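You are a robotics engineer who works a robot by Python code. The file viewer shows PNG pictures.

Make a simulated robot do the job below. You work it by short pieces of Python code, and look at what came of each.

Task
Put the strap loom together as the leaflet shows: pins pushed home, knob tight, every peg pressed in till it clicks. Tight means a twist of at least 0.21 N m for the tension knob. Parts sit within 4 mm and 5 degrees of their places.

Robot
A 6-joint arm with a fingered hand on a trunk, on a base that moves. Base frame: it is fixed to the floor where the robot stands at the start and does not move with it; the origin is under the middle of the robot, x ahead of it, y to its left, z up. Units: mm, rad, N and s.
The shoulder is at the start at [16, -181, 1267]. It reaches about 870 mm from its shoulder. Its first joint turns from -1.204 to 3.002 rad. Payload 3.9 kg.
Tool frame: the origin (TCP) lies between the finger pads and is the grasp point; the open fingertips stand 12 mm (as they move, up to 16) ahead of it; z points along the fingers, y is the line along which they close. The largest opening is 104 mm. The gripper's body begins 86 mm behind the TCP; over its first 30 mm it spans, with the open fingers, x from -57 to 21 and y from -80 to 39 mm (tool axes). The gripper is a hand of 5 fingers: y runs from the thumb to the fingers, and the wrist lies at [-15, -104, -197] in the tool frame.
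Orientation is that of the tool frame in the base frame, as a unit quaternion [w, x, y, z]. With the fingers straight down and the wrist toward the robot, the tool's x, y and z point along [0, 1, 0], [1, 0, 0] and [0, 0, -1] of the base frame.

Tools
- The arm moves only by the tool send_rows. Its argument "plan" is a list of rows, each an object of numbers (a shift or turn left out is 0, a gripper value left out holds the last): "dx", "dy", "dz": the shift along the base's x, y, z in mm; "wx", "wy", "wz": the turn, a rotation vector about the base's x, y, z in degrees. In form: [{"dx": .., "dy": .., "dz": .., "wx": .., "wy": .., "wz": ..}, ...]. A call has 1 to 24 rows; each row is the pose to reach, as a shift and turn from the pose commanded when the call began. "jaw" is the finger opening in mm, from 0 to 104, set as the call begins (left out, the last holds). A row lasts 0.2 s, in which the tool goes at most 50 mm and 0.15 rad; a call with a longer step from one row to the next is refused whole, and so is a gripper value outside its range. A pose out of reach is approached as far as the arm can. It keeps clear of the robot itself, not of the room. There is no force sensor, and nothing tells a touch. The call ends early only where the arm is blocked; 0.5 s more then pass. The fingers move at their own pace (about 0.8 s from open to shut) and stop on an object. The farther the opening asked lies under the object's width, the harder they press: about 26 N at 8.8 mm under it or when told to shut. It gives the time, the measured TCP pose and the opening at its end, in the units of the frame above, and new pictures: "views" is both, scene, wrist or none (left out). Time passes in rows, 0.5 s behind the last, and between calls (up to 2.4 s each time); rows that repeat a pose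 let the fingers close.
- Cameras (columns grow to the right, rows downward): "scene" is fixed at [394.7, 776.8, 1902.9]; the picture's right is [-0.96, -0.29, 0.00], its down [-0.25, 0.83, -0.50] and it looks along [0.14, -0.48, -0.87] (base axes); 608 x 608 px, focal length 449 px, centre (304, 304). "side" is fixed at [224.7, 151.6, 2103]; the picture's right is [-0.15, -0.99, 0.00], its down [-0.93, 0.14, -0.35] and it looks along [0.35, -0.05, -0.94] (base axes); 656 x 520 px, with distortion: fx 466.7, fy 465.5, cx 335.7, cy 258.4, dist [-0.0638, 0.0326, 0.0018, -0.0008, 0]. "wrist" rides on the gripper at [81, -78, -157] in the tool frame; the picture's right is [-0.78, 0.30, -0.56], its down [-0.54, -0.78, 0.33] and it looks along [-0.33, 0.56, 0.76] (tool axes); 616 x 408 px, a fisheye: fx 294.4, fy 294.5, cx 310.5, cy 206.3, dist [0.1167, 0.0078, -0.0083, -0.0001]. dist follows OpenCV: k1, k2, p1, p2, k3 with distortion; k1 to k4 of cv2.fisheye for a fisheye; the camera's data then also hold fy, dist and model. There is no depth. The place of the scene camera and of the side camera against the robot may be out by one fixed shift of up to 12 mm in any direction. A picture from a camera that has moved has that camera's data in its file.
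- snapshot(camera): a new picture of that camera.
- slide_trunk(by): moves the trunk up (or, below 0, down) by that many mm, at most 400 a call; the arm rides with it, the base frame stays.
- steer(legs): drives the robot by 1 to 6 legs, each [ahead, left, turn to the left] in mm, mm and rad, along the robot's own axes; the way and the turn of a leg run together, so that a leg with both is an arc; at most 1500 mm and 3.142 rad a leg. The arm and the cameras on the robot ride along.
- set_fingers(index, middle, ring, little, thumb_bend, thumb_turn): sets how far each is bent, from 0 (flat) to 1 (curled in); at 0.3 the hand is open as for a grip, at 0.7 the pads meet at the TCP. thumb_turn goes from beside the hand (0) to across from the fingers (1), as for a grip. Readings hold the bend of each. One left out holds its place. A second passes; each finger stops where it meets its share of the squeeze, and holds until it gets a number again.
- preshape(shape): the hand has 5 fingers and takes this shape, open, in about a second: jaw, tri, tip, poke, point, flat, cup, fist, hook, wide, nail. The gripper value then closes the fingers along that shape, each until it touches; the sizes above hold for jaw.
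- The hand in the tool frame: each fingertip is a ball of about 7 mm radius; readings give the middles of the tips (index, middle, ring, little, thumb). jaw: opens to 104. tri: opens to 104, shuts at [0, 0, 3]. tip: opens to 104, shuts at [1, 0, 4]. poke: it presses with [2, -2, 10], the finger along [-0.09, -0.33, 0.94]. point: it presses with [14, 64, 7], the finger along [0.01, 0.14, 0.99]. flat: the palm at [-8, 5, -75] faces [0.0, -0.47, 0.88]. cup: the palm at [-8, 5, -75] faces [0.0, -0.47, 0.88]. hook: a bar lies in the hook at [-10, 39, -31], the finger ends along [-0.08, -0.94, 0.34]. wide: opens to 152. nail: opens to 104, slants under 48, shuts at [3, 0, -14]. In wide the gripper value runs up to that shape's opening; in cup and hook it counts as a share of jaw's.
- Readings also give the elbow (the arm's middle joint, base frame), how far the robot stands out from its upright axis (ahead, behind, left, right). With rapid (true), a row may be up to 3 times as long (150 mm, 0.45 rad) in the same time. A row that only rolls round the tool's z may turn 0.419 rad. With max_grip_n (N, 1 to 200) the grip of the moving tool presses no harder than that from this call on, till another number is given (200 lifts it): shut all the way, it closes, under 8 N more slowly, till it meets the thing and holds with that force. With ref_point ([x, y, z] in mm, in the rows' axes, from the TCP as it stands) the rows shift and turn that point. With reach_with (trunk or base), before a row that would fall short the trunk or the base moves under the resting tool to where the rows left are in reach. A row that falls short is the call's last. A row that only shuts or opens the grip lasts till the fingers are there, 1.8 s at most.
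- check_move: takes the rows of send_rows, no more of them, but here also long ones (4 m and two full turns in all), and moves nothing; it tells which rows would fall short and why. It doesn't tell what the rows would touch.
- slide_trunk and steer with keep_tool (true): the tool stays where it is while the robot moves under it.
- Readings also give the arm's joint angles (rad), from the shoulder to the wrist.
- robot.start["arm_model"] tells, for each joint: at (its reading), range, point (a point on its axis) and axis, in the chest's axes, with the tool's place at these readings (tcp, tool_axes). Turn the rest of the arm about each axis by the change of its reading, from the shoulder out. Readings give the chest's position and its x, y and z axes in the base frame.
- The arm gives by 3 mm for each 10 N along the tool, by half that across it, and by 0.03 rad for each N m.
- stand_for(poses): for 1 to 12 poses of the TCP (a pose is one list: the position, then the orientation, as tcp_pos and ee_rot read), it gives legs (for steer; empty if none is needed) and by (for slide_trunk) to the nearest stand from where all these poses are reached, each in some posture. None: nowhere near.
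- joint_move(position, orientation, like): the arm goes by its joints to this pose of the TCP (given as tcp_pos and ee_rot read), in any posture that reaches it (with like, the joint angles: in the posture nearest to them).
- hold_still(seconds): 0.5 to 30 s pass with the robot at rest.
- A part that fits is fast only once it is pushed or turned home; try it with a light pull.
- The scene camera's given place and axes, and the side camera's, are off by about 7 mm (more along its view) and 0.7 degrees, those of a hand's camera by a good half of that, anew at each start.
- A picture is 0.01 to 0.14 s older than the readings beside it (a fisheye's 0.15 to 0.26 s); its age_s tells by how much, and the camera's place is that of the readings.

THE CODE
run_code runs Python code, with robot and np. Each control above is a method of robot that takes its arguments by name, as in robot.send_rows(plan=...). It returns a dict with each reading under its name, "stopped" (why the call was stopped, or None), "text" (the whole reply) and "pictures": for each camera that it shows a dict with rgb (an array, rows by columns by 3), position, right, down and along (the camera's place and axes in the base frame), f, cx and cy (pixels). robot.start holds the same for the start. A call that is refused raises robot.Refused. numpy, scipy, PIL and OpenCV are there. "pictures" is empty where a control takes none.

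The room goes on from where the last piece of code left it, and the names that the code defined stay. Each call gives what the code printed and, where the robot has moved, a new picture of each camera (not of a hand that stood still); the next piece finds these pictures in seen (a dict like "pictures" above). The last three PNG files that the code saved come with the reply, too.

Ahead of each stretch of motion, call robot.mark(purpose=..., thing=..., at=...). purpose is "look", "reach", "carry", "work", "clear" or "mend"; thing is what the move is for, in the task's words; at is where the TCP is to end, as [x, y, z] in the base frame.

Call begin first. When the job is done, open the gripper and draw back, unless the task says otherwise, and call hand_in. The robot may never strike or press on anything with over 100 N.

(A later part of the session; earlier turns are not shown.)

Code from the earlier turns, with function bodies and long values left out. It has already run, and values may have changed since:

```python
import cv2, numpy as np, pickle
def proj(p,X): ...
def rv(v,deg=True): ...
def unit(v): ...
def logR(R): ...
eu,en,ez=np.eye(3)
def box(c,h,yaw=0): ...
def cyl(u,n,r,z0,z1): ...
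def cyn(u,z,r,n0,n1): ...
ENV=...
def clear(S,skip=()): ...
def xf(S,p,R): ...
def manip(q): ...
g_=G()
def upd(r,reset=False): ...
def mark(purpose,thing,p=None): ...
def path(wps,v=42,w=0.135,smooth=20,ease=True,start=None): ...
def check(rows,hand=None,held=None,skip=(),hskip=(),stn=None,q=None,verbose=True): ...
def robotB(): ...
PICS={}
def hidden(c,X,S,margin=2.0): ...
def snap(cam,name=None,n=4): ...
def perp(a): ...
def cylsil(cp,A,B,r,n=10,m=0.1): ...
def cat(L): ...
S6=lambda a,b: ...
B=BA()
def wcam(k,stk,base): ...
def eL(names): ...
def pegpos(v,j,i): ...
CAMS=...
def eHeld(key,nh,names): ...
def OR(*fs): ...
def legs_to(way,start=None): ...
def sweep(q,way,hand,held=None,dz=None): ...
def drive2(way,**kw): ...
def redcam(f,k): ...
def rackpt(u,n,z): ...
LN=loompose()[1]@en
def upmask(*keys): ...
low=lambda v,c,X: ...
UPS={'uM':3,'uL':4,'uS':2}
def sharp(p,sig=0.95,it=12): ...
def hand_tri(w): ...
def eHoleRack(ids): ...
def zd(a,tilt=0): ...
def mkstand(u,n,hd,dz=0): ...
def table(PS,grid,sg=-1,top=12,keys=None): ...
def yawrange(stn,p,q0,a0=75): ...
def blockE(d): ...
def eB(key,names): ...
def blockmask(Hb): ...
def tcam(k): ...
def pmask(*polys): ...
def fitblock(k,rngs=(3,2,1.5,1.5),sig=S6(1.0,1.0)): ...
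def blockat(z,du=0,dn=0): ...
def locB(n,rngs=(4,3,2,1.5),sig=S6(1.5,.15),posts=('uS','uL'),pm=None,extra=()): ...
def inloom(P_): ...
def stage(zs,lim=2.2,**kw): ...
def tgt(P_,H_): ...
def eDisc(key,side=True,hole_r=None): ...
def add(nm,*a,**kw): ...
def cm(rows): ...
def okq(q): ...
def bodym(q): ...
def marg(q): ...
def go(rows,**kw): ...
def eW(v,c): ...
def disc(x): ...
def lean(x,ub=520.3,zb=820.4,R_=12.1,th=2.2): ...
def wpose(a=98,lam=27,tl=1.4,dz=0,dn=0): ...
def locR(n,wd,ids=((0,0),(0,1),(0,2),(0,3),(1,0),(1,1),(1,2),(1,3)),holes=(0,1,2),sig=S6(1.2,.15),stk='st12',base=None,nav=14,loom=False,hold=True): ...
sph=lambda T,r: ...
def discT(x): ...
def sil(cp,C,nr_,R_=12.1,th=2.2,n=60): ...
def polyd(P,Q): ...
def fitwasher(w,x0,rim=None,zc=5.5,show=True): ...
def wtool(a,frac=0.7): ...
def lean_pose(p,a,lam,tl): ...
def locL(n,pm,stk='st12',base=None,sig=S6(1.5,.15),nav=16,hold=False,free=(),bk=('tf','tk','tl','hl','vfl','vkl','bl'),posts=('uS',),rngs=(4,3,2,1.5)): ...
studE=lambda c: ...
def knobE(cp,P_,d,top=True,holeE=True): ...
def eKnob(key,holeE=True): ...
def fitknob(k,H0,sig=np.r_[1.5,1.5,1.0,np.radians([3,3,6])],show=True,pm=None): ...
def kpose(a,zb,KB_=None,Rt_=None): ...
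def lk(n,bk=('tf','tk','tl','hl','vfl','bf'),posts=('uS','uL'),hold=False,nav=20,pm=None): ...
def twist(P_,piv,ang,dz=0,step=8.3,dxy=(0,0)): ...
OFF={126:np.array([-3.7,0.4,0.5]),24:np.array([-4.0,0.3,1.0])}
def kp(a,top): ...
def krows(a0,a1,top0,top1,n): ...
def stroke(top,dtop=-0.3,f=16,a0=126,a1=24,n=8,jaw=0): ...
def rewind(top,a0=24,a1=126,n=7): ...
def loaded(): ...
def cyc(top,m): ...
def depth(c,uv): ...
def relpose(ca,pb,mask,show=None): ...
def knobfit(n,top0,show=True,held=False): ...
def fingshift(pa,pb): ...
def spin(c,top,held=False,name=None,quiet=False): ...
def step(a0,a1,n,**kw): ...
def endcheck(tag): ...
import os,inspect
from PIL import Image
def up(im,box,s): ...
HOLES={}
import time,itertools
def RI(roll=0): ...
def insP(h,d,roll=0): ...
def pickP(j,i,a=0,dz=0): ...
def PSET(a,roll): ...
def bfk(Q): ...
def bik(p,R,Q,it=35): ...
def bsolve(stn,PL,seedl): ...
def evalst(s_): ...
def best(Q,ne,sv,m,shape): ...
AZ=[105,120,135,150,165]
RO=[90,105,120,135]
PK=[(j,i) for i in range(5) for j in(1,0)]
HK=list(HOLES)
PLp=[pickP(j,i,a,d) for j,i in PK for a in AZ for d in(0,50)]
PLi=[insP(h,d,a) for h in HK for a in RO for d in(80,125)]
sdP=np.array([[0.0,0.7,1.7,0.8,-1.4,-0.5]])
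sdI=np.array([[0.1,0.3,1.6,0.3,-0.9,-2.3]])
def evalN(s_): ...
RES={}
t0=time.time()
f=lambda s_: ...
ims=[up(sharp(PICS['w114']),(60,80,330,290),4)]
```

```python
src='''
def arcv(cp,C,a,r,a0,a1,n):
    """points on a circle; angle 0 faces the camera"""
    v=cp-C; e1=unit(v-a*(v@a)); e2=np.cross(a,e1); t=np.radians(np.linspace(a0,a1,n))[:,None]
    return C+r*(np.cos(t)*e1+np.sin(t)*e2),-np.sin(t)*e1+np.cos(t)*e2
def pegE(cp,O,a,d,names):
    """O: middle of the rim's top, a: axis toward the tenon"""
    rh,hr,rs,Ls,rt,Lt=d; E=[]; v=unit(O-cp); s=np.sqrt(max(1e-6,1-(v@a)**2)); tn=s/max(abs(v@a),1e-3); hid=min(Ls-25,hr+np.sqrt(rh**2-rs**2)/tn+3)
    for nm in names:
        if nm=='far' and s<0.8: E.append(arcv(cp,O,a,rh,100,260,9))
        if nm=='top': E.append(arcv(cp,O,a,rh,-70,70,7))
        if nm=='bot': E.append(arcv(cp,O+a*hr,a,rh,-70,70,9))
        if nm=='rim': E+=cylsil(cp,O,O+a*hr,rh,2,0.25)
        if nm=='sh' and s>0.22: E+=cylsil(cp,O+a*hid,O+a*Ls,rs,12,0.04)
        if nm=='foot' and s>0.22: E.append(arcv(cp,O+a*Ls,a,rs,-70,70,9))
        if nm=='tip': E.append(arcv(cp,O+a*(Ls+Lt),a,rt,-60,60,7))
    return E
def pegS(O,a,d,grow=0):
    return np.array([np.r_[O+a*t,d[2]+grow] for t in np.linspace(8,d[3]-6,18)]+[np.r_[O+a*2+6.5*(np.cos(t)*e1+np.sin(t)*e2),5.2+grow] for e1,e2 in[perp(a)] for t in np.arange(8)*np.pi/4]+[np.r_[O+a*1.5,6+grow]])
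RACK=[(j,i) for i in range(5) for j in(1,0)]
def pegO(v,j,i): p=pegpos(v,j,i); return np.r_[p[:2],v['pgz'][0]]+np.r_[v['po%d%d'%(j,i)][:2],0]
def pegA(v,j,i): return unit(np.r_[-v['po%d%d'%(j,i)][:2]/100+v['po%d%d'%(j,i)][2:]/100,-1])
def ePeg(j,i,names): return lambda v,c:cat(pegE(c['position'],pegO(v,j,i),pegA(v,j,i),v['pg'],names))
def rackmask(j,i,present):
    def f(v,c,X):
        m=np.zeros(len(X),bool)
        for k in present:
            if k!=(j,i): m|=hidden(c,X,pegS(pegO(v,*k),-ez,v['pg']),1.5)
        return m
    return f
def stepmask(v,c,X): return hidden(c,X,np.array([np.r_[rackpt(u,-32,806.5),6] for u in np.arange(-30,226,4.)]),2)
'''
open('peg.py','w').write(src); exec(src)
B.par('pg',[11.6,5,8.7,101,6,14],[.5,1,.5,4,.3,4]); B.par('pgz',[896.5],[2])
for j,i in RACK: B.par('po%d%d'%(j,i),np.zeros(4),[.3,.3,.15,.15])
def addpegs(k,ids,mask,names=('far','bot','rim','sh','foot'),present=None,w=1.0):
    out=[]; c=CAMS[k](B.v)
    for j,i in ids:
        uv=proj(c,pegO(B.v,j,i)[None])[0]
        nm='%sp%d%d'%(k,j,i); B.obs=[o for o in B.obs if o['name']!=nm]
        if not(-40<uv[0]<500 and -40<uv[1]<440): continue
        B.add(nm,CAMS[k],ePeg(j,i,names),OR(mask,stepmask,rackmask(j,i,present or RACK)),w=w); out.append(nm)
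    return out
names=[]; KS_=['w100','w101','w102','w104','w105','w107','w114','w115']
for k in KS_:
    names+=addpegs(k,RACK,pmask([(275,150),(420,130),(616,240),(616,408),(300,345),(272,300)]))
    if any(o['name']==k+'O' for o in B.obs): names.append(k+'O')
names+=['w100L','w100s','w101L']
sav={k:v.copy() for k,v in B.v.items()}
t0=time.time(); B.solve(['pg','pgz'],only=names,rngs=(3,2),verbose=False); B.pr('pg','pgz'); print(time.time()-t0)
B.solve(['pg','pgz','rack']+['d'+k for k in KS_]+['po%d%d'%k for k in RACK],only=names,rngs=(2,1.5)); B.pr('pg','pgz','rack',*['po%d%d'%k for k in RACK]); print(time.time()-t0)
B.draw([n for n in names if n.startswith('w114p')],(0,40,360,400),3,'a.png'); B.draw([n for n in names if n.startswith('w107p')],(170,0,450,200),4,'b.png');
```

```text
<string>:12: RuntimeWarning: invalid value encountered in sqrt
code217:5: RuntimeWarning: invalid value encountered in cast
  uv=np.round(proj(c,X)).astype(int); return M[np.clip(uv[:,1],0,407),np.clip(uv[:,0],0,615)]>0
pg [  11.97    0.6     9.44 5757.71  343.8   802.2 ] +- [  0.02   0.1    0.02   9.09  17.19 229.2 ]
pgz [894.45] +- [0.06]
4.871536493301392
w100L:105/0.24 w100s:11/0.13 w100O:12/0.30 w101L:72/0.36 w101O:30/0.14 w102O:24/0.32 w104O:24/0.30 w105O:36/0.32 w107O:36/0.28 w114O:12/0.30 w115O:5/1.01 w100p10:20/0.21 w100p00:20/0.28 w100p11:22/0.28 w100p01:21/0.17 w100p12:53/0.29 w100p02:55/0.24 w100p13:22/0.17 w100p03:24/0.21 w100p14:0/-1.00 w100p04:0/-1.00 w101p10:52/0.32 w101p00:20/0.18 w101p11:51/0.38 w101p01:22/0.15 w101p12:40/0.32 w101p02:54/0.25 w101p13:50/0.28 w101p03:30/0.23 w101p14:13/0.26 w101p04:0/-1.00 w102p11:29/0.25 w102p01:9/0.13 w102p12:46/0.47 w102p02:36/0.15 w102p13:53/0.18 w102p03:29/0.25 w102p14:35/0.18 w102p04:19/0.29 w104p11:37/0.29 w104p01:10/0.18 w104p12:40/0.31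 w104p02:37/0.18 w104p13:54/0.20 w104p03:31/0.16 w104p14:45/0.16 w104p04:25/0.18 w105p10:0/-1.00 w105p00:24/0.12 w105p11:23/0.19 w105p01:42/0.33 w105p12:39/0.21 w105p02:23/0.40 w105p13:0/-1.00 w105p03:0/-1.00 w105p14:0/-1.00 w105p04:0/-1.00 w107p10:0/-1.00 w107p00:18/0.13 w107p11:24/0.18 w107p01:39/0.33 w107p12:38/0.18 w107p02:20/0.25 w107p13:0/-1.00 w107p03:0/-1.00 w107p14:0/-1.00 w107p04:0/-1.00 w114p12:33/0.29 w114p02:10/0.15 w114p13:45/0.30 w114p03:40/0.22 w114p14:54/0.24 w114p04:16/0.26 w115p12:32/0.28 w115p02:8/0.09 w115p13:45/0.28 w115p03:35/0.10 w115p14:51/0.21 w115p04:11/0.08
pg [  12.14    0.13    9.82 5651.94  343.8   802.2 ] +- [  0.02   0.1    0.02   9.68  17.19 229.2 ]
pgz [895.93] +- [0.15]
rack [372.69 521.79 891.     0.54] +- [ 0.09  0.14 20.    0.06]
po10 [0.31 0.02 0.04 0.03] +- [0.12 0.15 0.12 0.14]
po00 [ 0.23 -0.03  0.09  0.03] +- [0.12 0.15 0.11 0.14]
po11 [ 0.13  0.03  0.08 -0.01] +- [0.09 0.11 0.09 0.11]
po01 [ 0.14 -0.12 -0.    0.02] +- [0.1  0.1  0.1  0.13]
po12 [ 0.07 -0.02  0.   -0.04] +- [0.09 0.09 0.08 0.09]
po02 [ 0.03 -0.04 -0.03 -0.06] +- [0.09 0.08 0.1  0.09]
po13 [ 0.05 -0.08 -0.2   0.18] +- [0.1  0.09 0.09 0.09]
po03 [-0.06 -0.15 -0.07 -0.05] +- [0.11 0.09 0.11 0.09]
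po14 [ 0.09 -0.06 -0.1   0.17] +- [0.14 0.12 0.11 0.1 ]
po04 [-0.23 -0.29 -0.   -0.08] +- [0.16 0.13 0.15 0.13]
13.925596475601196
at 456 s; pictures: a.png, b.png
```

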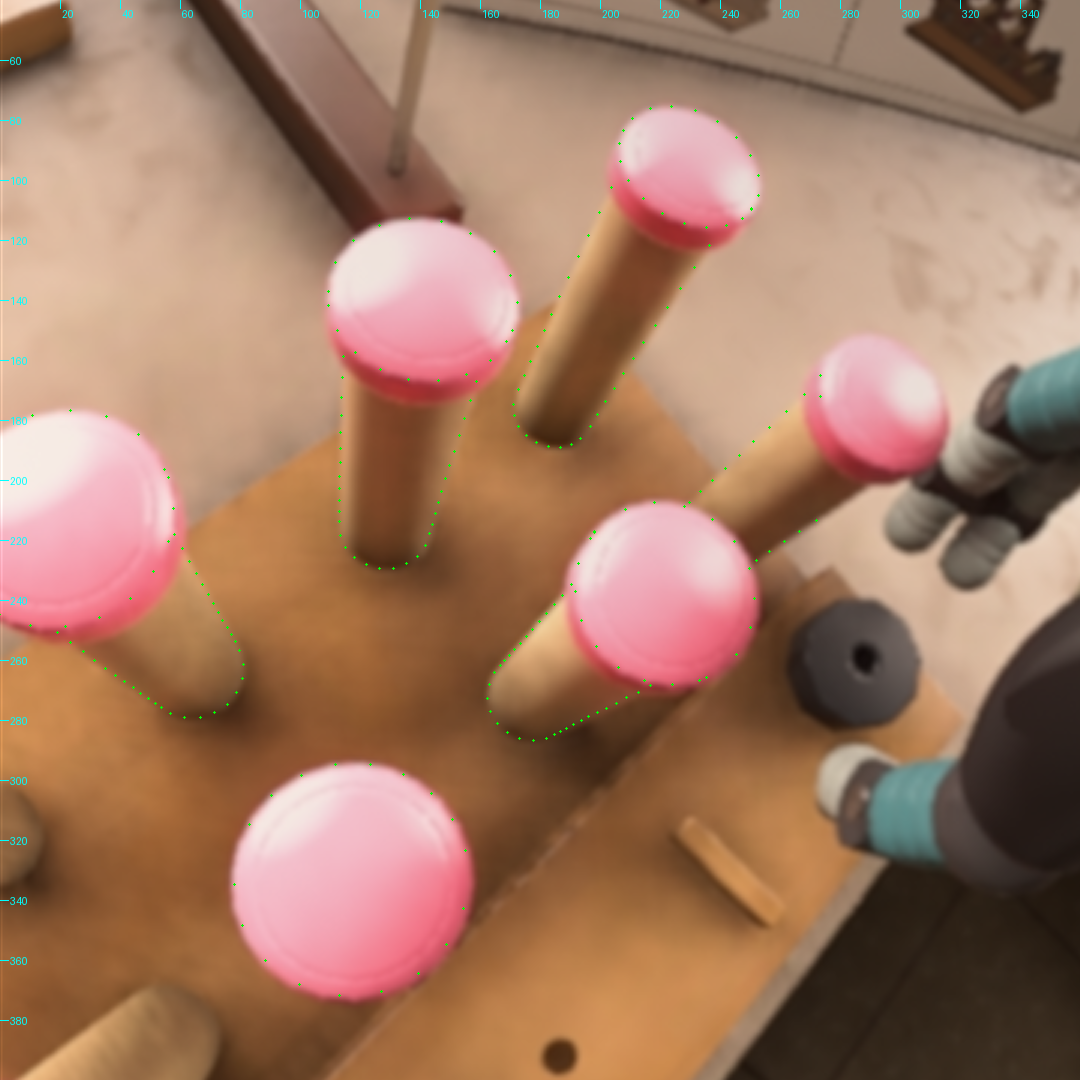

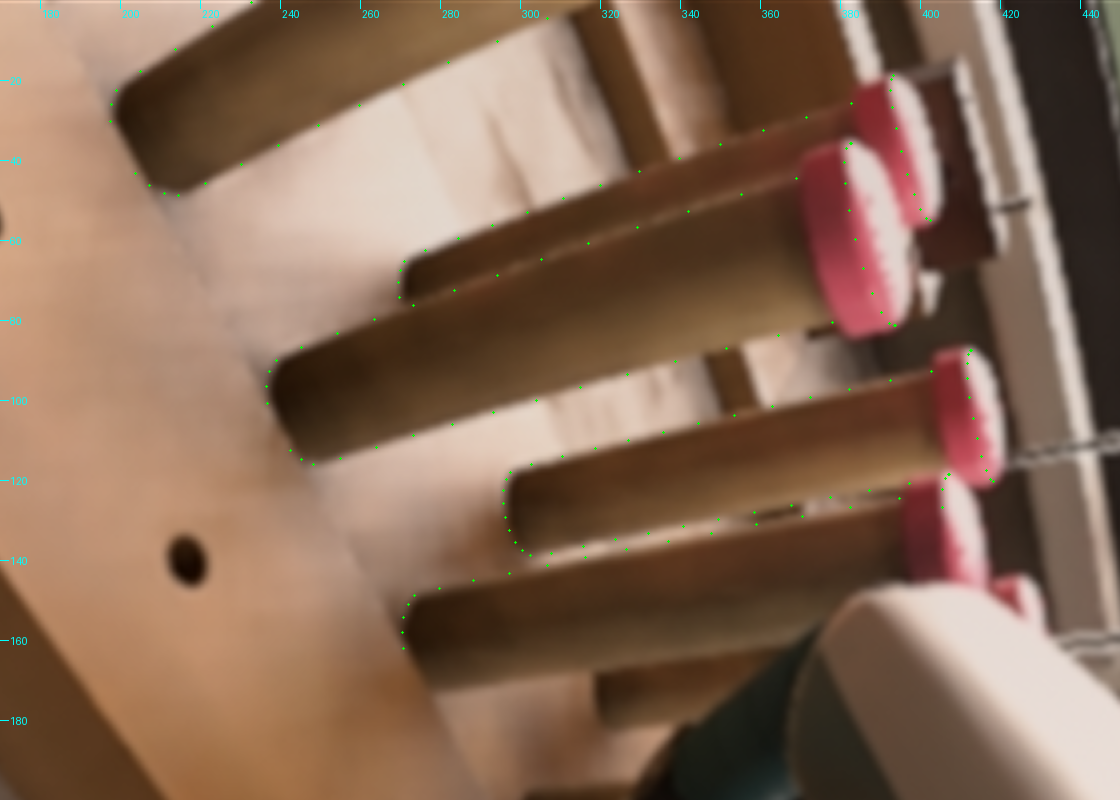

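```python
B.v.update({k:v.copy() for k,v in sav.items()})
B.par('pg',[11.9,5,9.5,99,6,14],[.5,.01,.5,4,.3,4]); B.par('pgz',[896.5],[2])
def prv(*ks):
    for k in ks: print(k,B.v[k].round(2),'+-',B.sd[k].round(2) if k in B.sd else '')
names=[]
for k in KS_:
    names+=addpegs(k,RACK,pmask([(275,150),(420,130),(616,240),(616,408),(300,345),(272,300)]),names=('far','sh','foot'))
    if any(o['name']==k+'O' for o in B.obs): names.append(k+'O')
names+=['w100L','w100s','w101L']
B.solve(['pg','pgz','rack']+['d'+k for k in KS_],only=names,rngs=(3,2),verbose=False); prv('pg','pgz','rack')
B.sg['pg'][1]=1
for k in KS_: addpegs(k,RACK,pmask([(275,150),(420,130),(616,240),(616,408),(300,345),(272,300)]),names=('far','sh','foot','bot','rim'))
B.solve(['pg','pgz','rack']+['d'+k for k in KS_],only=names,rngs=(1.5,1.5),verbose=True); prv('pg','pgz','rack'); B.pr(*['d'+k for k in KS_])
B.draw([n for n in names if n.startswith('w114p')],(0,40,360,400),3,'a.png'); B.draw([n for n in names if n.startswith('w107p')],(170,0,450,200),4,'b.png');
```

```text
pg [12.24  5.    9.89 98.22  6.   14.  ] +- [0.04 0.01 0.02 0.17 0.3  4.  ]
pgz [895.73] +- [0.17]
rack [372.72 521.7  891.     0.55] +- [ 0.06  0.09 20.    0.04]
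w100L:105/0.23 w100s:11/0.16 w100O:12/0.26 w101L:72/0.32 w101O:30/0.17 w102O:24/0.27 w104O:24/0.32 w105O:36/0.26 w107O:36/0.28 w114O:12/0.34 w115O:5/1.00 w100p10:22/0.21 w100p00:20/0.15 w100p11:22/0.07 w100p01:19/0.16 w100p12:49/0.28 w100p02:48/0.27 w100p13:23/0.25 w100p03:23/0.14 w100p14:0/-1.00 w100p04:0/-1.00 w101p10:48/0.17 w101p00:22/0.24 w101p11:49/0.36 w101p01:22/0.13 w101p12:36/0.38 w101p02:51/0.19 w101p13:45/0.23 w101p03:29/0.24 w101p14:14/0.25 w101p04:0/-1.00 w102p11:40/0.21 w102p01:12/0.77 w102p12:36/0.29 w102p02:50/0.25 w102p13:51/0.19 w102p03:29/0.12 w102p14:34/0.29 w102p04:18/0.34 w104p11:44/0.22 w104p01:15/0.67 w104p12:35/0.30 w104p02:50/0.23 w104p13:47/0.17 w104p03:31/0.14 w104p14:43/0.19 w104p04:26/0.32 w105p10:0/-1.00 w105p00:26/0.29 w105p11:24/0.18 w105p01:44/0.41 w105p12:42/0.30 w105p02:23/0.53 w105p13:0/-1.00 w105p03:0/-1.00 w105p14:0/-1.00 w105p04:0/-1.00 w107p10:0/-1.00 w107p00:19/0.27 w107p11:23/0.22 w107p01:45/0.31 w107p12:41/0.36 w107p02:21/0.42 w107p13:0/-1.00 w107p03:0/-1.00 w107p14:0/-1.00 w107p04:0/-1.00 w114p12:45/0.21 w114p02:14/0.79 w114p13:47/0.34 w114p03:51/0.26 w114p14:52/0.24 w114p04:16/0.25 w115p12:42/0.29 w115p02:9/0.73 w115p13:48/0.36 w115p03:50/0.16 w115p14:49/0.19 w115p04:8/0.24
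pg [12.31  6.13  9.93 98.39  6.   14.  ] +- [0.02 0.1  0.02 0.14 0.3  4.  ]
pgz [896.] +- [0.13]
rack [372.73 521.74 891.     0.55] +- [ 0.06  0.09 20.    0.03]
dw100 [-1.11 -1.15  1.84 -0.05  0.   -0.13] +- [0.11 0.12 0.19 0.04 0.05 0.03]
dw101 [-1.09 -0.7   1.48 -0.18 -0.01 -0.04] +- [0.11 0.11 0.18 0.04 0.05 0.04]
dw102 [-0.36 -0.65  2.45 -0.06 -0.09  0.04] +- [0.08 0.08 0.15 0.05 0.05 0.04]
dw104 [-0.63 -1.13  2.95 -0.14 -0.06 -0.01] +- [0.08 0.08 0.15 0.05 0.04 0.04]
dw105 [-0.5   0.92  2.09 -0.04 -0.08 -0.04] +- [0.09 0.17 0.2  0.1  0.06 0.07]
dw107 [-0.01  0.01  1.51 -0.04 -0.02 -0.04] +- [0.09 0.18 0.19 0.1  0.07 0.07]
dw114 [-0.25 -0.28  2.01 -0.11 -0.08  0.01] +- [0.09 0.11 0.17 0.05 0.05 0.05]
dw115 [-0.64 -0.74  2.31 -0.14 -0.02 -0.01] +- [0.09 0.11 0.16 0.05 0.05 0.05]
at 456 s; pictures: a.png, b.png
```

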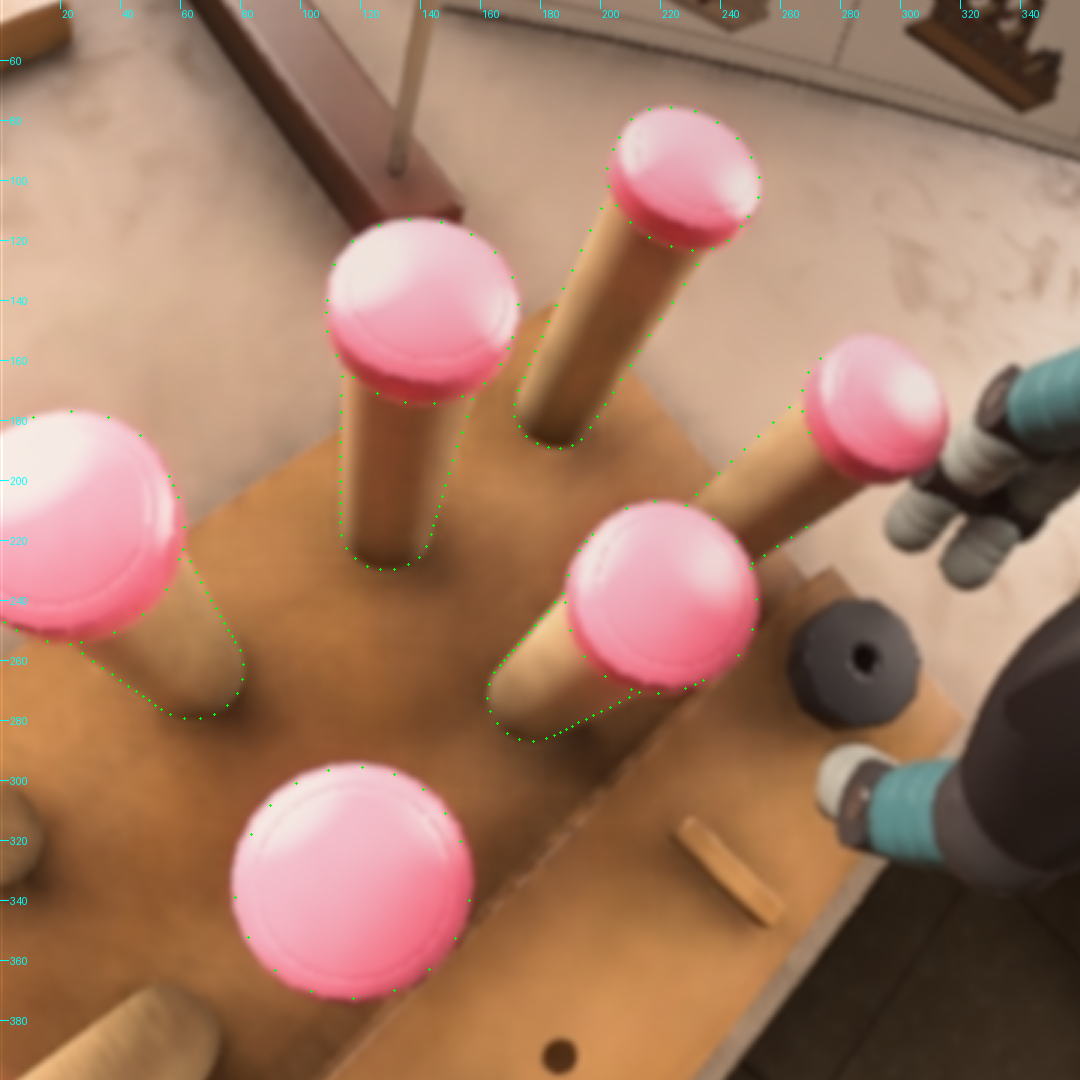

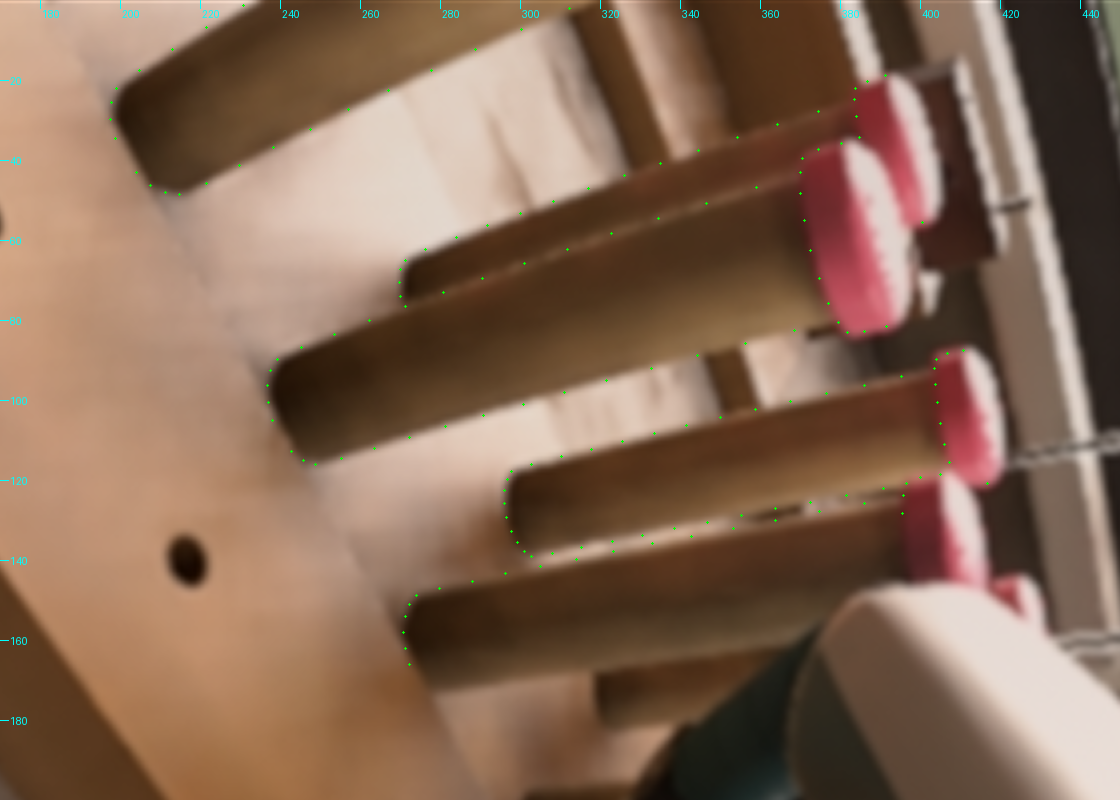

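```python
B.v['rack'][2]=894.27; B.m['rack'][2]=894.27
for j,i in RACK:
    p=pegO(B.v,j,i); ENV['peg%d%d'%(j,i)]=cyl(p[0],p[1],10,797,890); ENV['pgh%d%d'%(j,i)]=cyl(p[0],p[1],12.4,889.8,899)
ENV['rackb']=box([472.5,546.6,788.7],[127,51,9],0.55)
H45=hand_tri(45); p0,R0=g_.cmd
tgt=(np.array([432,765,1012.]),zd(112))
rows=path([(p0+ez*55,R0),tgt],smooth=30,w=0.145,v=44)
c=check(rows[2:],H45); print(cm(rows)[:200])
print(sweep(c['q'],[(238,-58,26)],H45))
stn=mkstand(238,-58,26); print(stn.fk(c['q'])[0],legs_to([(238,-58,26)])[0])
if c['hand'][0]>8 and c['arm'][0]>25 and c['marg']>0.1:
    mark('clear','tension knob',tgt[0]); go(rows)
```

```text
rows=8 ikerr=46.5 marg=0.61 sv=-65..20 dq=0.32 arm=(117.1, 'upL', 0) hand=(48.6, 'upS', 90, 5) held=(1000000000.0,) qend=[-0.1   1.47  1.83  1.22 -0.88  0.41]
would fall short: row 9, 10 (row 9: the arm can't take that pose from this posture; short by 17.0 mm and 0.157 rad; the last pose is in reach with the trunk moved by 50.0 mm; with reach_with the robot
((54.2, 'upS'), 122)
[ 496.27  575.31 1012.6 ] [[-194.2, 14.7, -0.0266]]
would fall short: row 9, 10 (row 9: the arm can't take that pose from this posture; short by 17.0 mm and 0.157 rad; the last pose is in reach with the trunk moved by 50.0 mm; with reach_with the robot looks for a place from which the rows are in reach)
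fingertips at the last pose, as now bent (base 
Traceback (most recent call last):
  File "code316", line 13, in <module>
    mark('clear','tension knob',tgt[0]); go(rows)
                                         ~~^^^^^^
  File "code238", line 3, in go
    if not t.startswith('every'): print(t[:300]); raise RuntimeError('not in reach')
                                                  ^^^^^^^^^^^^^^^^^^^^^^^^^^^^^^^^^^
RuntimeError: not in reach
at 456 s; pictures: scene, wrist, side
```

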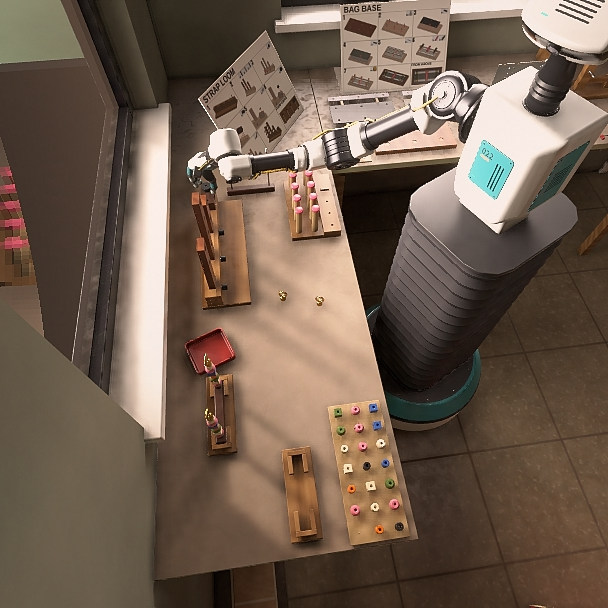

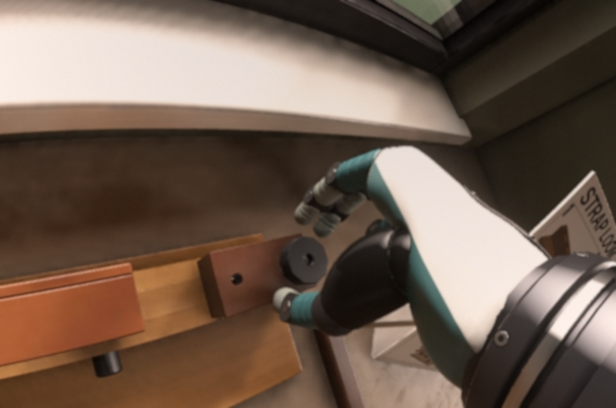

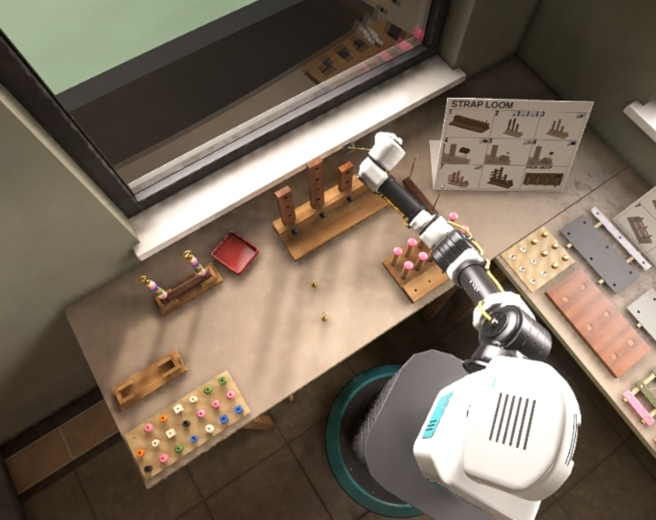

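```python
tgt=(np.array([335,752,950.]),zd(105))
rows=path([(p0+ez*45,R0),(np.array([455,775,950.]),zd(70)),tgt],smooth=30,w=0.145,v=44)
c=check(rows[1:],H45); print(cm(rows)[:100])
sw=sweep(c['q'],[(238,-58,26)],H45); print(sw)
print(stn.fk(c['q'])[0])
if c['hand'][0]>8 and c['arm'][0]>25 and c['marg']>0.1 and c['e']<1 and sw[0][0]>25 and c['sv'].max()<-25:
    mark('clear','tension knob',tgt[0]); go(rows)
    mark('reach','peg 1',stn.fk(g_.q)[0]); drive2([(238,-58,26)])
```

```text
rows=8 ikerr=0.0 marg=0.59 sv=-69..-50 dq=0.29 arm=(106.5, 'upL', 0) hand=(22.2, 'upS', 40, 4) held=(1000000000.0,) qend=[ 0.17  0.79  1.88  0.57 -1.35  0.43]
every row is in reach
fingertips at the last pose, as now bent (base frame): [[840.0, 32.0, 946.0], 
((40.1, 'upS'), 122)
[424.11 564.97 947.44]
t=459.3 tcp=[334.4 753.9 949.7] err=[-0.6  1.9 -0.3] [ 0.15 -0.17  0.05]deg open=44.8 q=[ 0.18  0.78  1.89  0.56 -1.36  0.43] stop=None
t=461.4 tcp=[427.2 565.  949.9] err=[0. 0. 0.] [0. 0. 0.]deg open=44.8 q=[ 0.17  0.78  1.89  0.56 -1.36  0.43] stop=None
robot [240.4 -57.4  26.2]
at 461 s; pictures: scene, wrist, side
```

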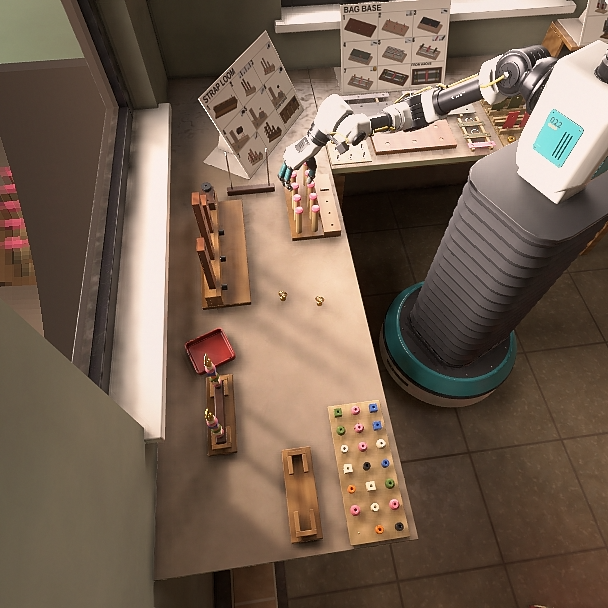

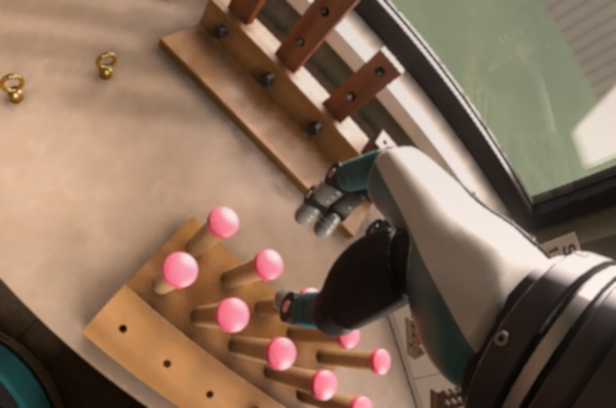

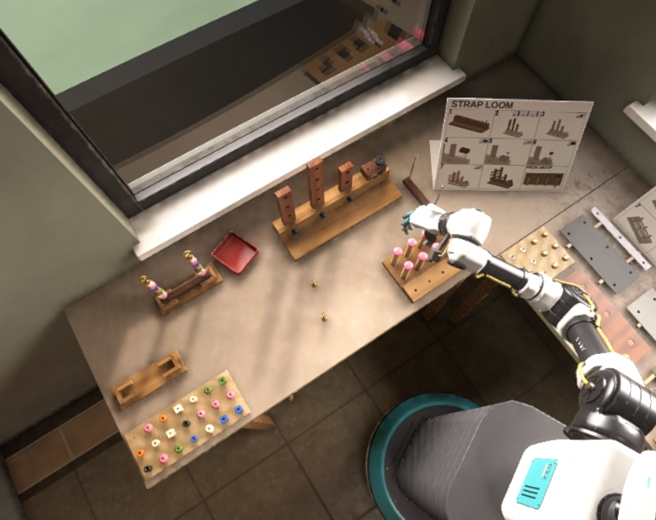

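```python
B.par('st14',B.v['st13'],[3,3,2,.3]); base14=robotB()[:2]
HM=[(292,215),(305,190),(335,160),(380,142),(420,142),(616,262),(616,408),(460,408),(405,310),(330,340),(272,315),(272,285),(320,285),(335,240),(315,240)]
PRESENT=list(RACK)
def newcam(n,sig=S6(1.2,.15),nav=12,hold=False):
    if hold: upd(robot.hold_still(seconds=0.5))
    k='w%d'%n; snap('wrist',k,n=nav); CAMS[k]=wcam(k,STK,BASE); B.sg['d'+k]=sig; return k
STK,BASE='st14',base14
def addo(nm,*a,**kw): B.obs=[o for o in B.obs if o['name']!=nm]; B.add(nm,*a,**kw); return nm
def addloom(k,pm,posts=('uM','uL','uS'),le=('bf','pf','pfb'),pe=('fl','fr','ft')):
    names=[]
    if le: names.append(addo(k+'L',CAMS[k],eL(list(le)),OR(pm,*upmask(*UPS))))
    for uk in posts:
        names.append(addo(k+uk[1].lower(),CAMS[k],eHeld(uk,UPS[uk],list(pe)),OR(pm,low))); names.append(addo(k+{'L':'x','M':'y','S':'z'}[uk[1]],redcam(CAMS[k],k),eHeld(uk,UPS[uk],['h*']),pm))
    return names
def report(k):
    c=CAMS[k](B.v); now=c['tcpc']; print(k,now[0].round(1),'-cmd',(now[0]-g_.cmd[0]).round(2),np.degrees(logR(now[1]@g_.cmd[1].T)).round(2),'sd',B.sd['d'+k][:3].round(2)); return c,now
k=newcam(149,S6(.7,.1)); pm=pmask(HM)
names=addpegs(k,PRESENT,pm,names=('far','sh','foot','bot'))+addloom(k,pm)+[addo(k+'O',CAMS[k],eHoleRack([0,1,2]),pm)]
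B.solve(['d'+k,'st14'],only=names,rngs=(7,5,3,2,1.5)); c,now=report(k); prv('st14')
B.draw(names,(60,0,460,408),3,'a.png');
```

```text
w149p10:42/0.23 w149p00:43/0.16 w149p11:44/0.22 w149p01:48/0.44 w149p12:11/0.07 w149p02:42/0.31 w149p13:24/0.44 w149p03:40/0.24 w149p14:41/0.20 w149p04:14/0.15 w149L:111/0.13 w149m:4/0.10 w149y:0/-1.00 w149l:25/0.15 w149x:32/0.19 w149s:38/0.19 w149z:32/0.33 w149O:36/0.15
w149 [423.  567.4 950. ] -cmd [-4.16  2.34  0.08] [-0.26 -0.23 -0.08] sd [0.68 0.68 0.66]
st14 [-3.84  2.7   0.53 -0.1 ] +- [1.17 0.74 0.67 0.09]
at 461 s; pictures: a.png
```

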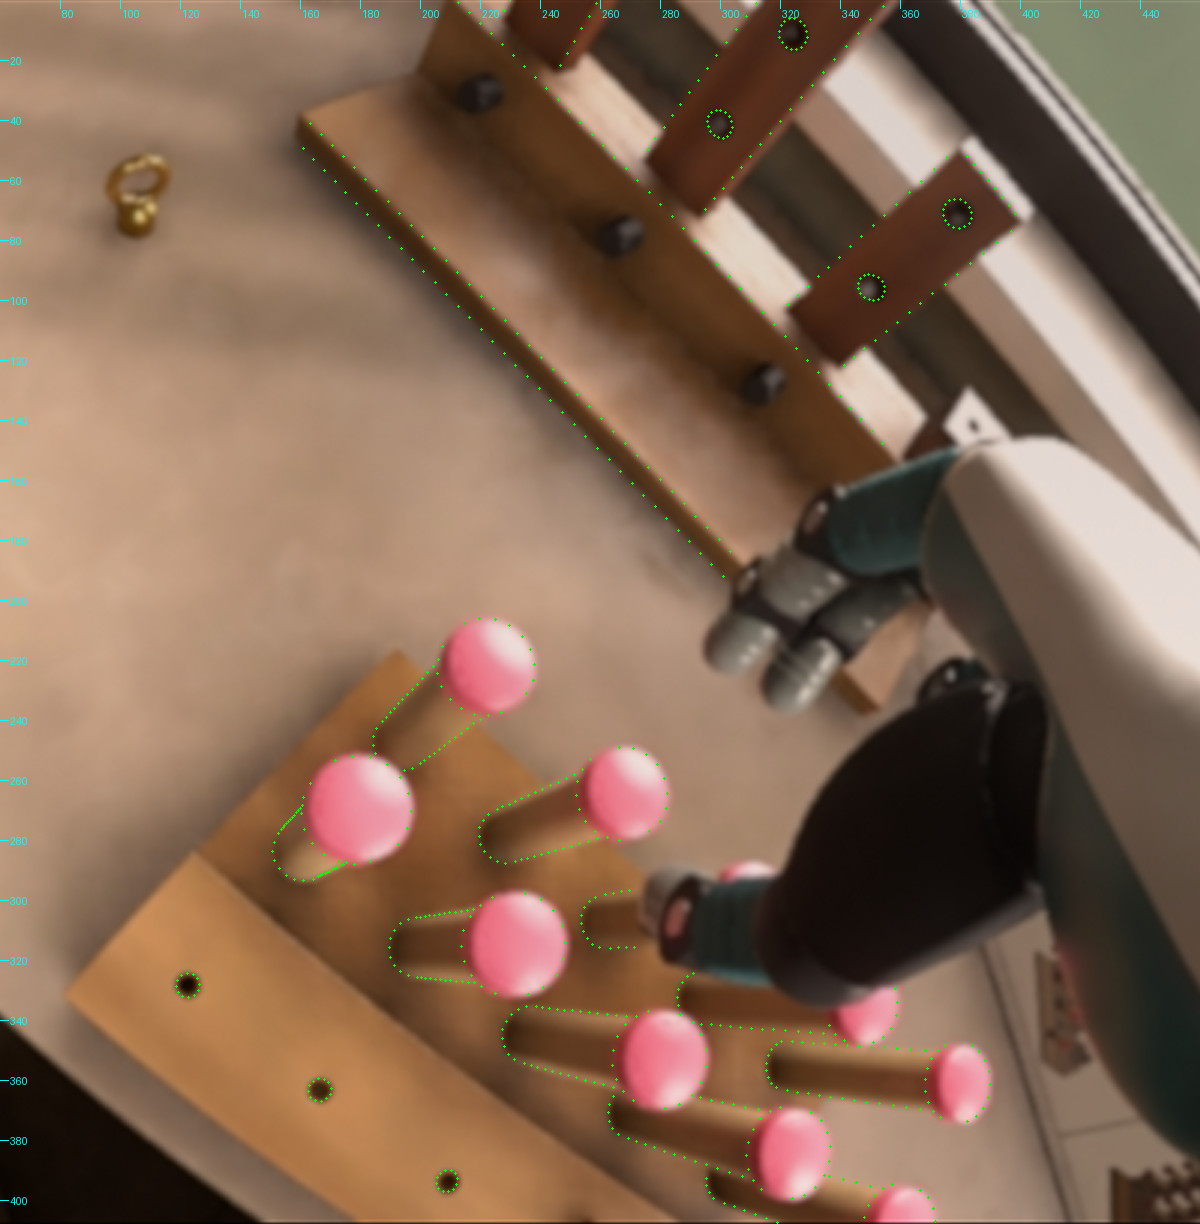

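```python
GO=np.array([0,1.5,-16.])   # rim top in the tool
def pickT(j,i,a,dz=0): R=zd(a); return pegO(B.v,j,i)-R@GO+ez*dz,R
def insT(h,gap,roll,O=GO,A=ez):
    """tool pose that puts the shoulder gap mm in front of the face"""
    R=RI(roll); a=R@A; w=np.cross(a,LN); R=rv(unit(w)*np.arcsin(np.linalg.norm(w)),False)@R if np.linalg.norm(w)>1e-9 else R
    return HOLES[h]-LN*(gap+B.v['pg'][3])-R@O,R
def heldS(O=GO,A=ez): return np.array([np.r_[O+A*t,r] for t,r in[(3,12.4)]+[(t,10) for t in np.linspace(12,90,10)]+[(101,6.5),(108.5,6.5)]])
H20=hand_tri(16); H38=hand_tri(38)
ORDER=list(zip(RACK,['M2','M1','M0','L3','L2','L1','L0','S1','S0','B']))
def setpeg(ji,h,on=True):
    for k in('peg%d%d'%ji,'pgh%d%d'%ji): ENV.pop(k,None)
    if h:
        c=HOLES[h]; ENV['in'+h]=cyn(c[0],c[2],10,c[1]-93,c[1]); ENV['ih'+h]=cyn(c[0],c[2],12.4,c[1]-101.5,c[1]-92)
ENV0=dict(ENV); stn=g_.stn
for ji,h in ORDER:
    setpeg(ji,None); out=[]
    for a in(105,120,135,150,165):
        P0=pickT(*ji,a); qa,e=stn.ik(*P0,sdP[0],it=60)
        if e>0.3 or manip(qa)>0: continue
        cp=clear(xf(H38,*P0))[0]
        for ro in((90,105,120,135) if h=='B' else (120,135)):
            wp=[pickT(*ji,a,45),insT(h,60,ro),insT(h,22,ro)]; rows=path(wp,smooth=30,w=0.145,v=46,start=P0)
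            c=check(rows,H20,heldS(),stn=stn,q=qa,verbose=False); c2=check(rows[2:-1],H20,heldS(),stn=stn,q=stn.ik(*rows[2],qa)[0],verbose=False); c3=check([insT(h,0,ro)],H38,stn=stn,q=c['q'],verbose=False)
            if c['e']<1 and c['sv'].max()<0: out.append((min(c['marg']/.3,c3['marg']/.3,-c['sv'].max()/50),a,ro,len(rows),cp,c2['held'][:2],c['hand'][:2],c['arm'][0],c3['hand'][:2]))
    out.sort(key=lambda o:-min(o[0],0.9)+0.02*o[3]); print(ji,h)
    for o in out[:3]: print('    %.2f'%o[0],*o[1:])
    setpeg(ji,h)
ENV.clear(); ENV.update(ENV0)
```

```text
(1, 0) M2
    1.03 165 135 15 -0.0 (27.3, 'upM') (17.2, 'pgh11') 141.6 (71.4, 'upM')
    0.98 150 135 16 6.7 (27.2, 'upM') (19.2, 'pgh11') 157.5 (71.4, 'upM')
    0.92 135 135 17 14.3 (27.3, 'upM') (21.6, 'pgh00') 154.4 (71.4, 'upM')
(0, 0) M1
    0.90 165 135 15 -0.0 (27.3, 'upM') (17.2, 'pgh01') 157.2 (19.1, 'ihM2')
    0.86 150 135 16 6.7 (27.2, 'upM') (19.1, 'pgh01') 149.7 (19.1, 'ihM2')
    0.82 135 135 17 12.4 (27.2, 'upM') (22.3, 'pgh01') 141.3 (19.1, 'ihM2')
(1, 1) M0
    0.93 165 135 15 -0.0 (27.1, 'upM') (17.9, 'pgh12') 122.8 (19.1, 'ihM1')
    0.92 150 135 16 6.7 (27.0, 'upM') (19.8, 'pgh12') 132.2 (19.1, 'ihM1')
    0.88 135 135 17 14.3 (27.1, 'upM') (21.5, 'pgh01') 132.2 (19.1, 'ihM1')
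(0, 1) L3
    1.16 165 135 15 -0.0 (27.5, 'upL') (16.6, 'pgh02') 151.8 (56.6, 'ihM2')
    1.07 150 135 16 6.7 (27.3, 'upL') (18.6, 'pgh02') 155.0 (56.6, 'ihM2')
    1.18 165 120 16 -0.0 (27.4, 'upL') (16.5, 'pgh02') 151.5 (58.0, 'ihM2')
(1, 2) L2
    1.14 165 135 15 -0.0 (27.4, 'upL') (17.2, 'pgh13') 117.0 (19.0, 'ihL3')
    1.17 150 135 16 6.7 (27.3, 'upL') (19.2, 'pgh13') 132.4 (19.0, 'ihL3')
    1.14 165 120 16 -0.0 (27.3, 'upL') (17.0, 'pgh13') 116.8 (10.9, 'ihL3')
(0, 2) L1
    0.98 165 135 15 -0.0 (27.4, 'upL') (17.2, 'pgh03') 147.1 (19.0, 'ihL2')
    0.98 165 120 16 -0.0 (27.3, 'upL') (17.1, 'pgh03') 146.8 (10.9, 'ihL2')
    0.80 150 135 16 6.7 (27.3, 'upL') (19.1, 'pgh03') 143.5 (19.0, 'ihL2')
(1, 3) L0
    0.97 165 135 15 -0.0 (27.3, 'upL') (17.9, 'pgh14') 124.0 (19.0, 'ihL1')
    1.00 150 135 16 6.7 (27.2, 'upL') (19.8, 'pgh14') 123.5 (19.0, 'ihL1')
    0.97 165 120 16 -0.0 (27.2, 'upL') (17.7, 'pgh14') 125.6 (10.9, 'ihL1')
(0, 3) S1
    0.77 165 120 16 -0.0 (26.8, 'upS') (16.6, 'pgh04') 144.3 (32.8, 'ihL1')
    0.74 165 135 15 -0.0 (26.9, 'upS') (16.7, 'pgh04') 127.4 (37.3, 'ihL1')
    0.41 150 120 17 6.7 (26.9, 'upS') (18.6, 'pgh04') 141.6 (32.8, 'ihL1')
(1, 4) S0
    0.85 150 135 16 11.9 (26.0, 'wire2') (13.4, 'wire2') 89.4 (19.0, 'ihS1')
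    0.85 150 120 17 11.9 (23.6, 'wire2') (13.4, 'wire2') 118.0 (11.0, 'ihS1')
    0.77 165 135 15 15.6 (26.9, 'upS') (19.1, 'wire2') 89.4 (19.0, 'ihS1')
(0, 4) B
    0.69 165 90 18 61.5 (-2.4, 'wire2') (32.8, 'rackb') 90.1 (30.2, 'plate')
    0.60 165 105 17 61.5 (5.0, 'wire2') (34.2, 'rackb') 95.1 (29.7, 'plate')
    0.29 165 120 16 61.5 (6.6, 'wire2') (36.6, 'rackb') 83.8 (31.3, 'plate')
at 461 s; pictures: none, as the robot has not moved
```

```python
def tocmd(P,off=None):
    """command for a true pose, given the last measured offset"""
    dp,dR=off or OFF; return P[0]-dp,dR.T@P[1]
OFF=(now[0]-g_.cmd[0],now[1]@g_.cmd[1].T)
H40=hand_tri(40)
ji=(1,0); A0=140; setpeg(ji,None)
wp=[pickT(*ji,A0,50),pickT(*ji,A0,0)]
rows=path([tocmd(P) for P in wp],smooth=16,w=0.145,v=30)
c=check([(p+OFF[0],R) for p,R in rows],H40)
for p,R in rows: print((p+OFF[0]-pickT(*ji,A0)[0]).round(1))
if c['hand'][0]>5 and c['e']<1:
    mark('reach','peg 1',rows[-1][0]); go(rows,jaw=40)
```

```text
rows=7 ikerr=0.0 marg=0.65 sv=-84..-64 dq=0.17 arm=(130.8, 'pgh02', 6) hand=(11.9, 'pgh11', 30, 6) held=(1000000000.0,) qend=[ 0.3   0.64  1.61  0.89 -1.28 -0.39]
[43.2 -3.  67.4]
[32.6 -2.2 63.1]
[21.9 -1.5 58.8]
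[11.2 -0.8 54.5]
[ 1.2 -0.1 42.7]
[ 0.  -0.  14.2]
[0. 0. 0.]
t=463.7 tcp=[378.5 569.5 879.4] err=[ 1.   1.1 -0.5] [-0.   -0.26 -0.09]deg open=40.1 q=[ 0.28  0.66  1.63  0.9  -1.27 -0.38] stop=None
at 464 s; pictures: scene, wrist, side
```

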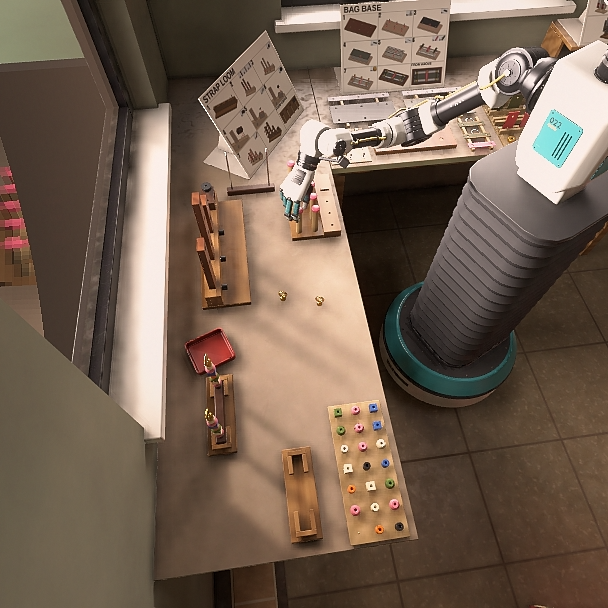

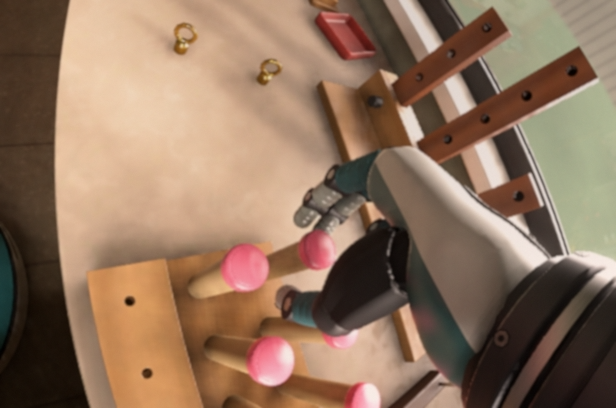

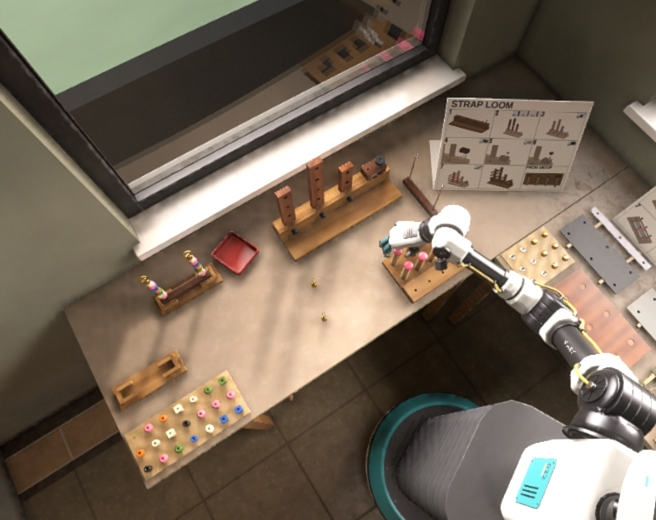

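```python
HM=[(290,215),(305,190),(335,160),(380,142),(420,142),(616,262),(616,408),(460,408),(405,310),(330,340),(272,315),(272,283),(320,285),(336,255),(338,236),(310,234)]
def locP(n,ji,nav=12,hold=False,draw=False,hmask=None,free=()):
    k=newcam(n,nav=nav,hold=hold); pm=pmask(hmask or HM)
    names=addpegs(k,PRESENT,pm,names=('far','sh','foot','bot'),present=PRESENT)+addloom(k,OR(pm,insmask))+[addo(k+'O',CAMS[k],eHoleRack([0,1,2]),OR(pm,rackmask(9,9,PRESENT)))]
    B.solve(['d'+k]+list(free),only=names,rngs=(4,3,2,1.5)); c,now=report(k); O=now[1].T@(pegO(B.v,*ji)-now[0]); A=now[1].T@-ez
    print('peg in tool',O.round(2),np.degrees(A[:2]).round(2))
    if draw: B.draw(names,(80,0,600,408),2.4,'a.png')
    return c,now,names
INS=[]
def insmask(v,c,X):
    m=np.zeros(len(X),bool)
    for h in INS: m|=hidden(c,X,pegS(HOLES[h]-LN*v['pg'][3],LN,v['pg']),2.5)
    return m
c,now,names=locP(150,ji,draw=True)
```

```text
w150p10:26/0.27 w150p00:48/0.30 w150p11:18/0.23 w150p01:44/0.23 w150p12:22/0.62 w150L:60/0.18 w150m:51/0.08 w150y:48/0.20 w150l:61/0.09 w150x:63/0.17 w150s:14/0.13 w150z:13/0.39 w150O:24/0.24
w150 [373.8 569.6 880.2] -cmd [-3.8   1.17  0.33] [-0.09 -0.3  -0.32] sd [0.04 0.07 0.13]
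peg in tool [ -0.7    2.55 -15.75] [ 0.17 -0.05]
at 464 s; pictures: a.png
```

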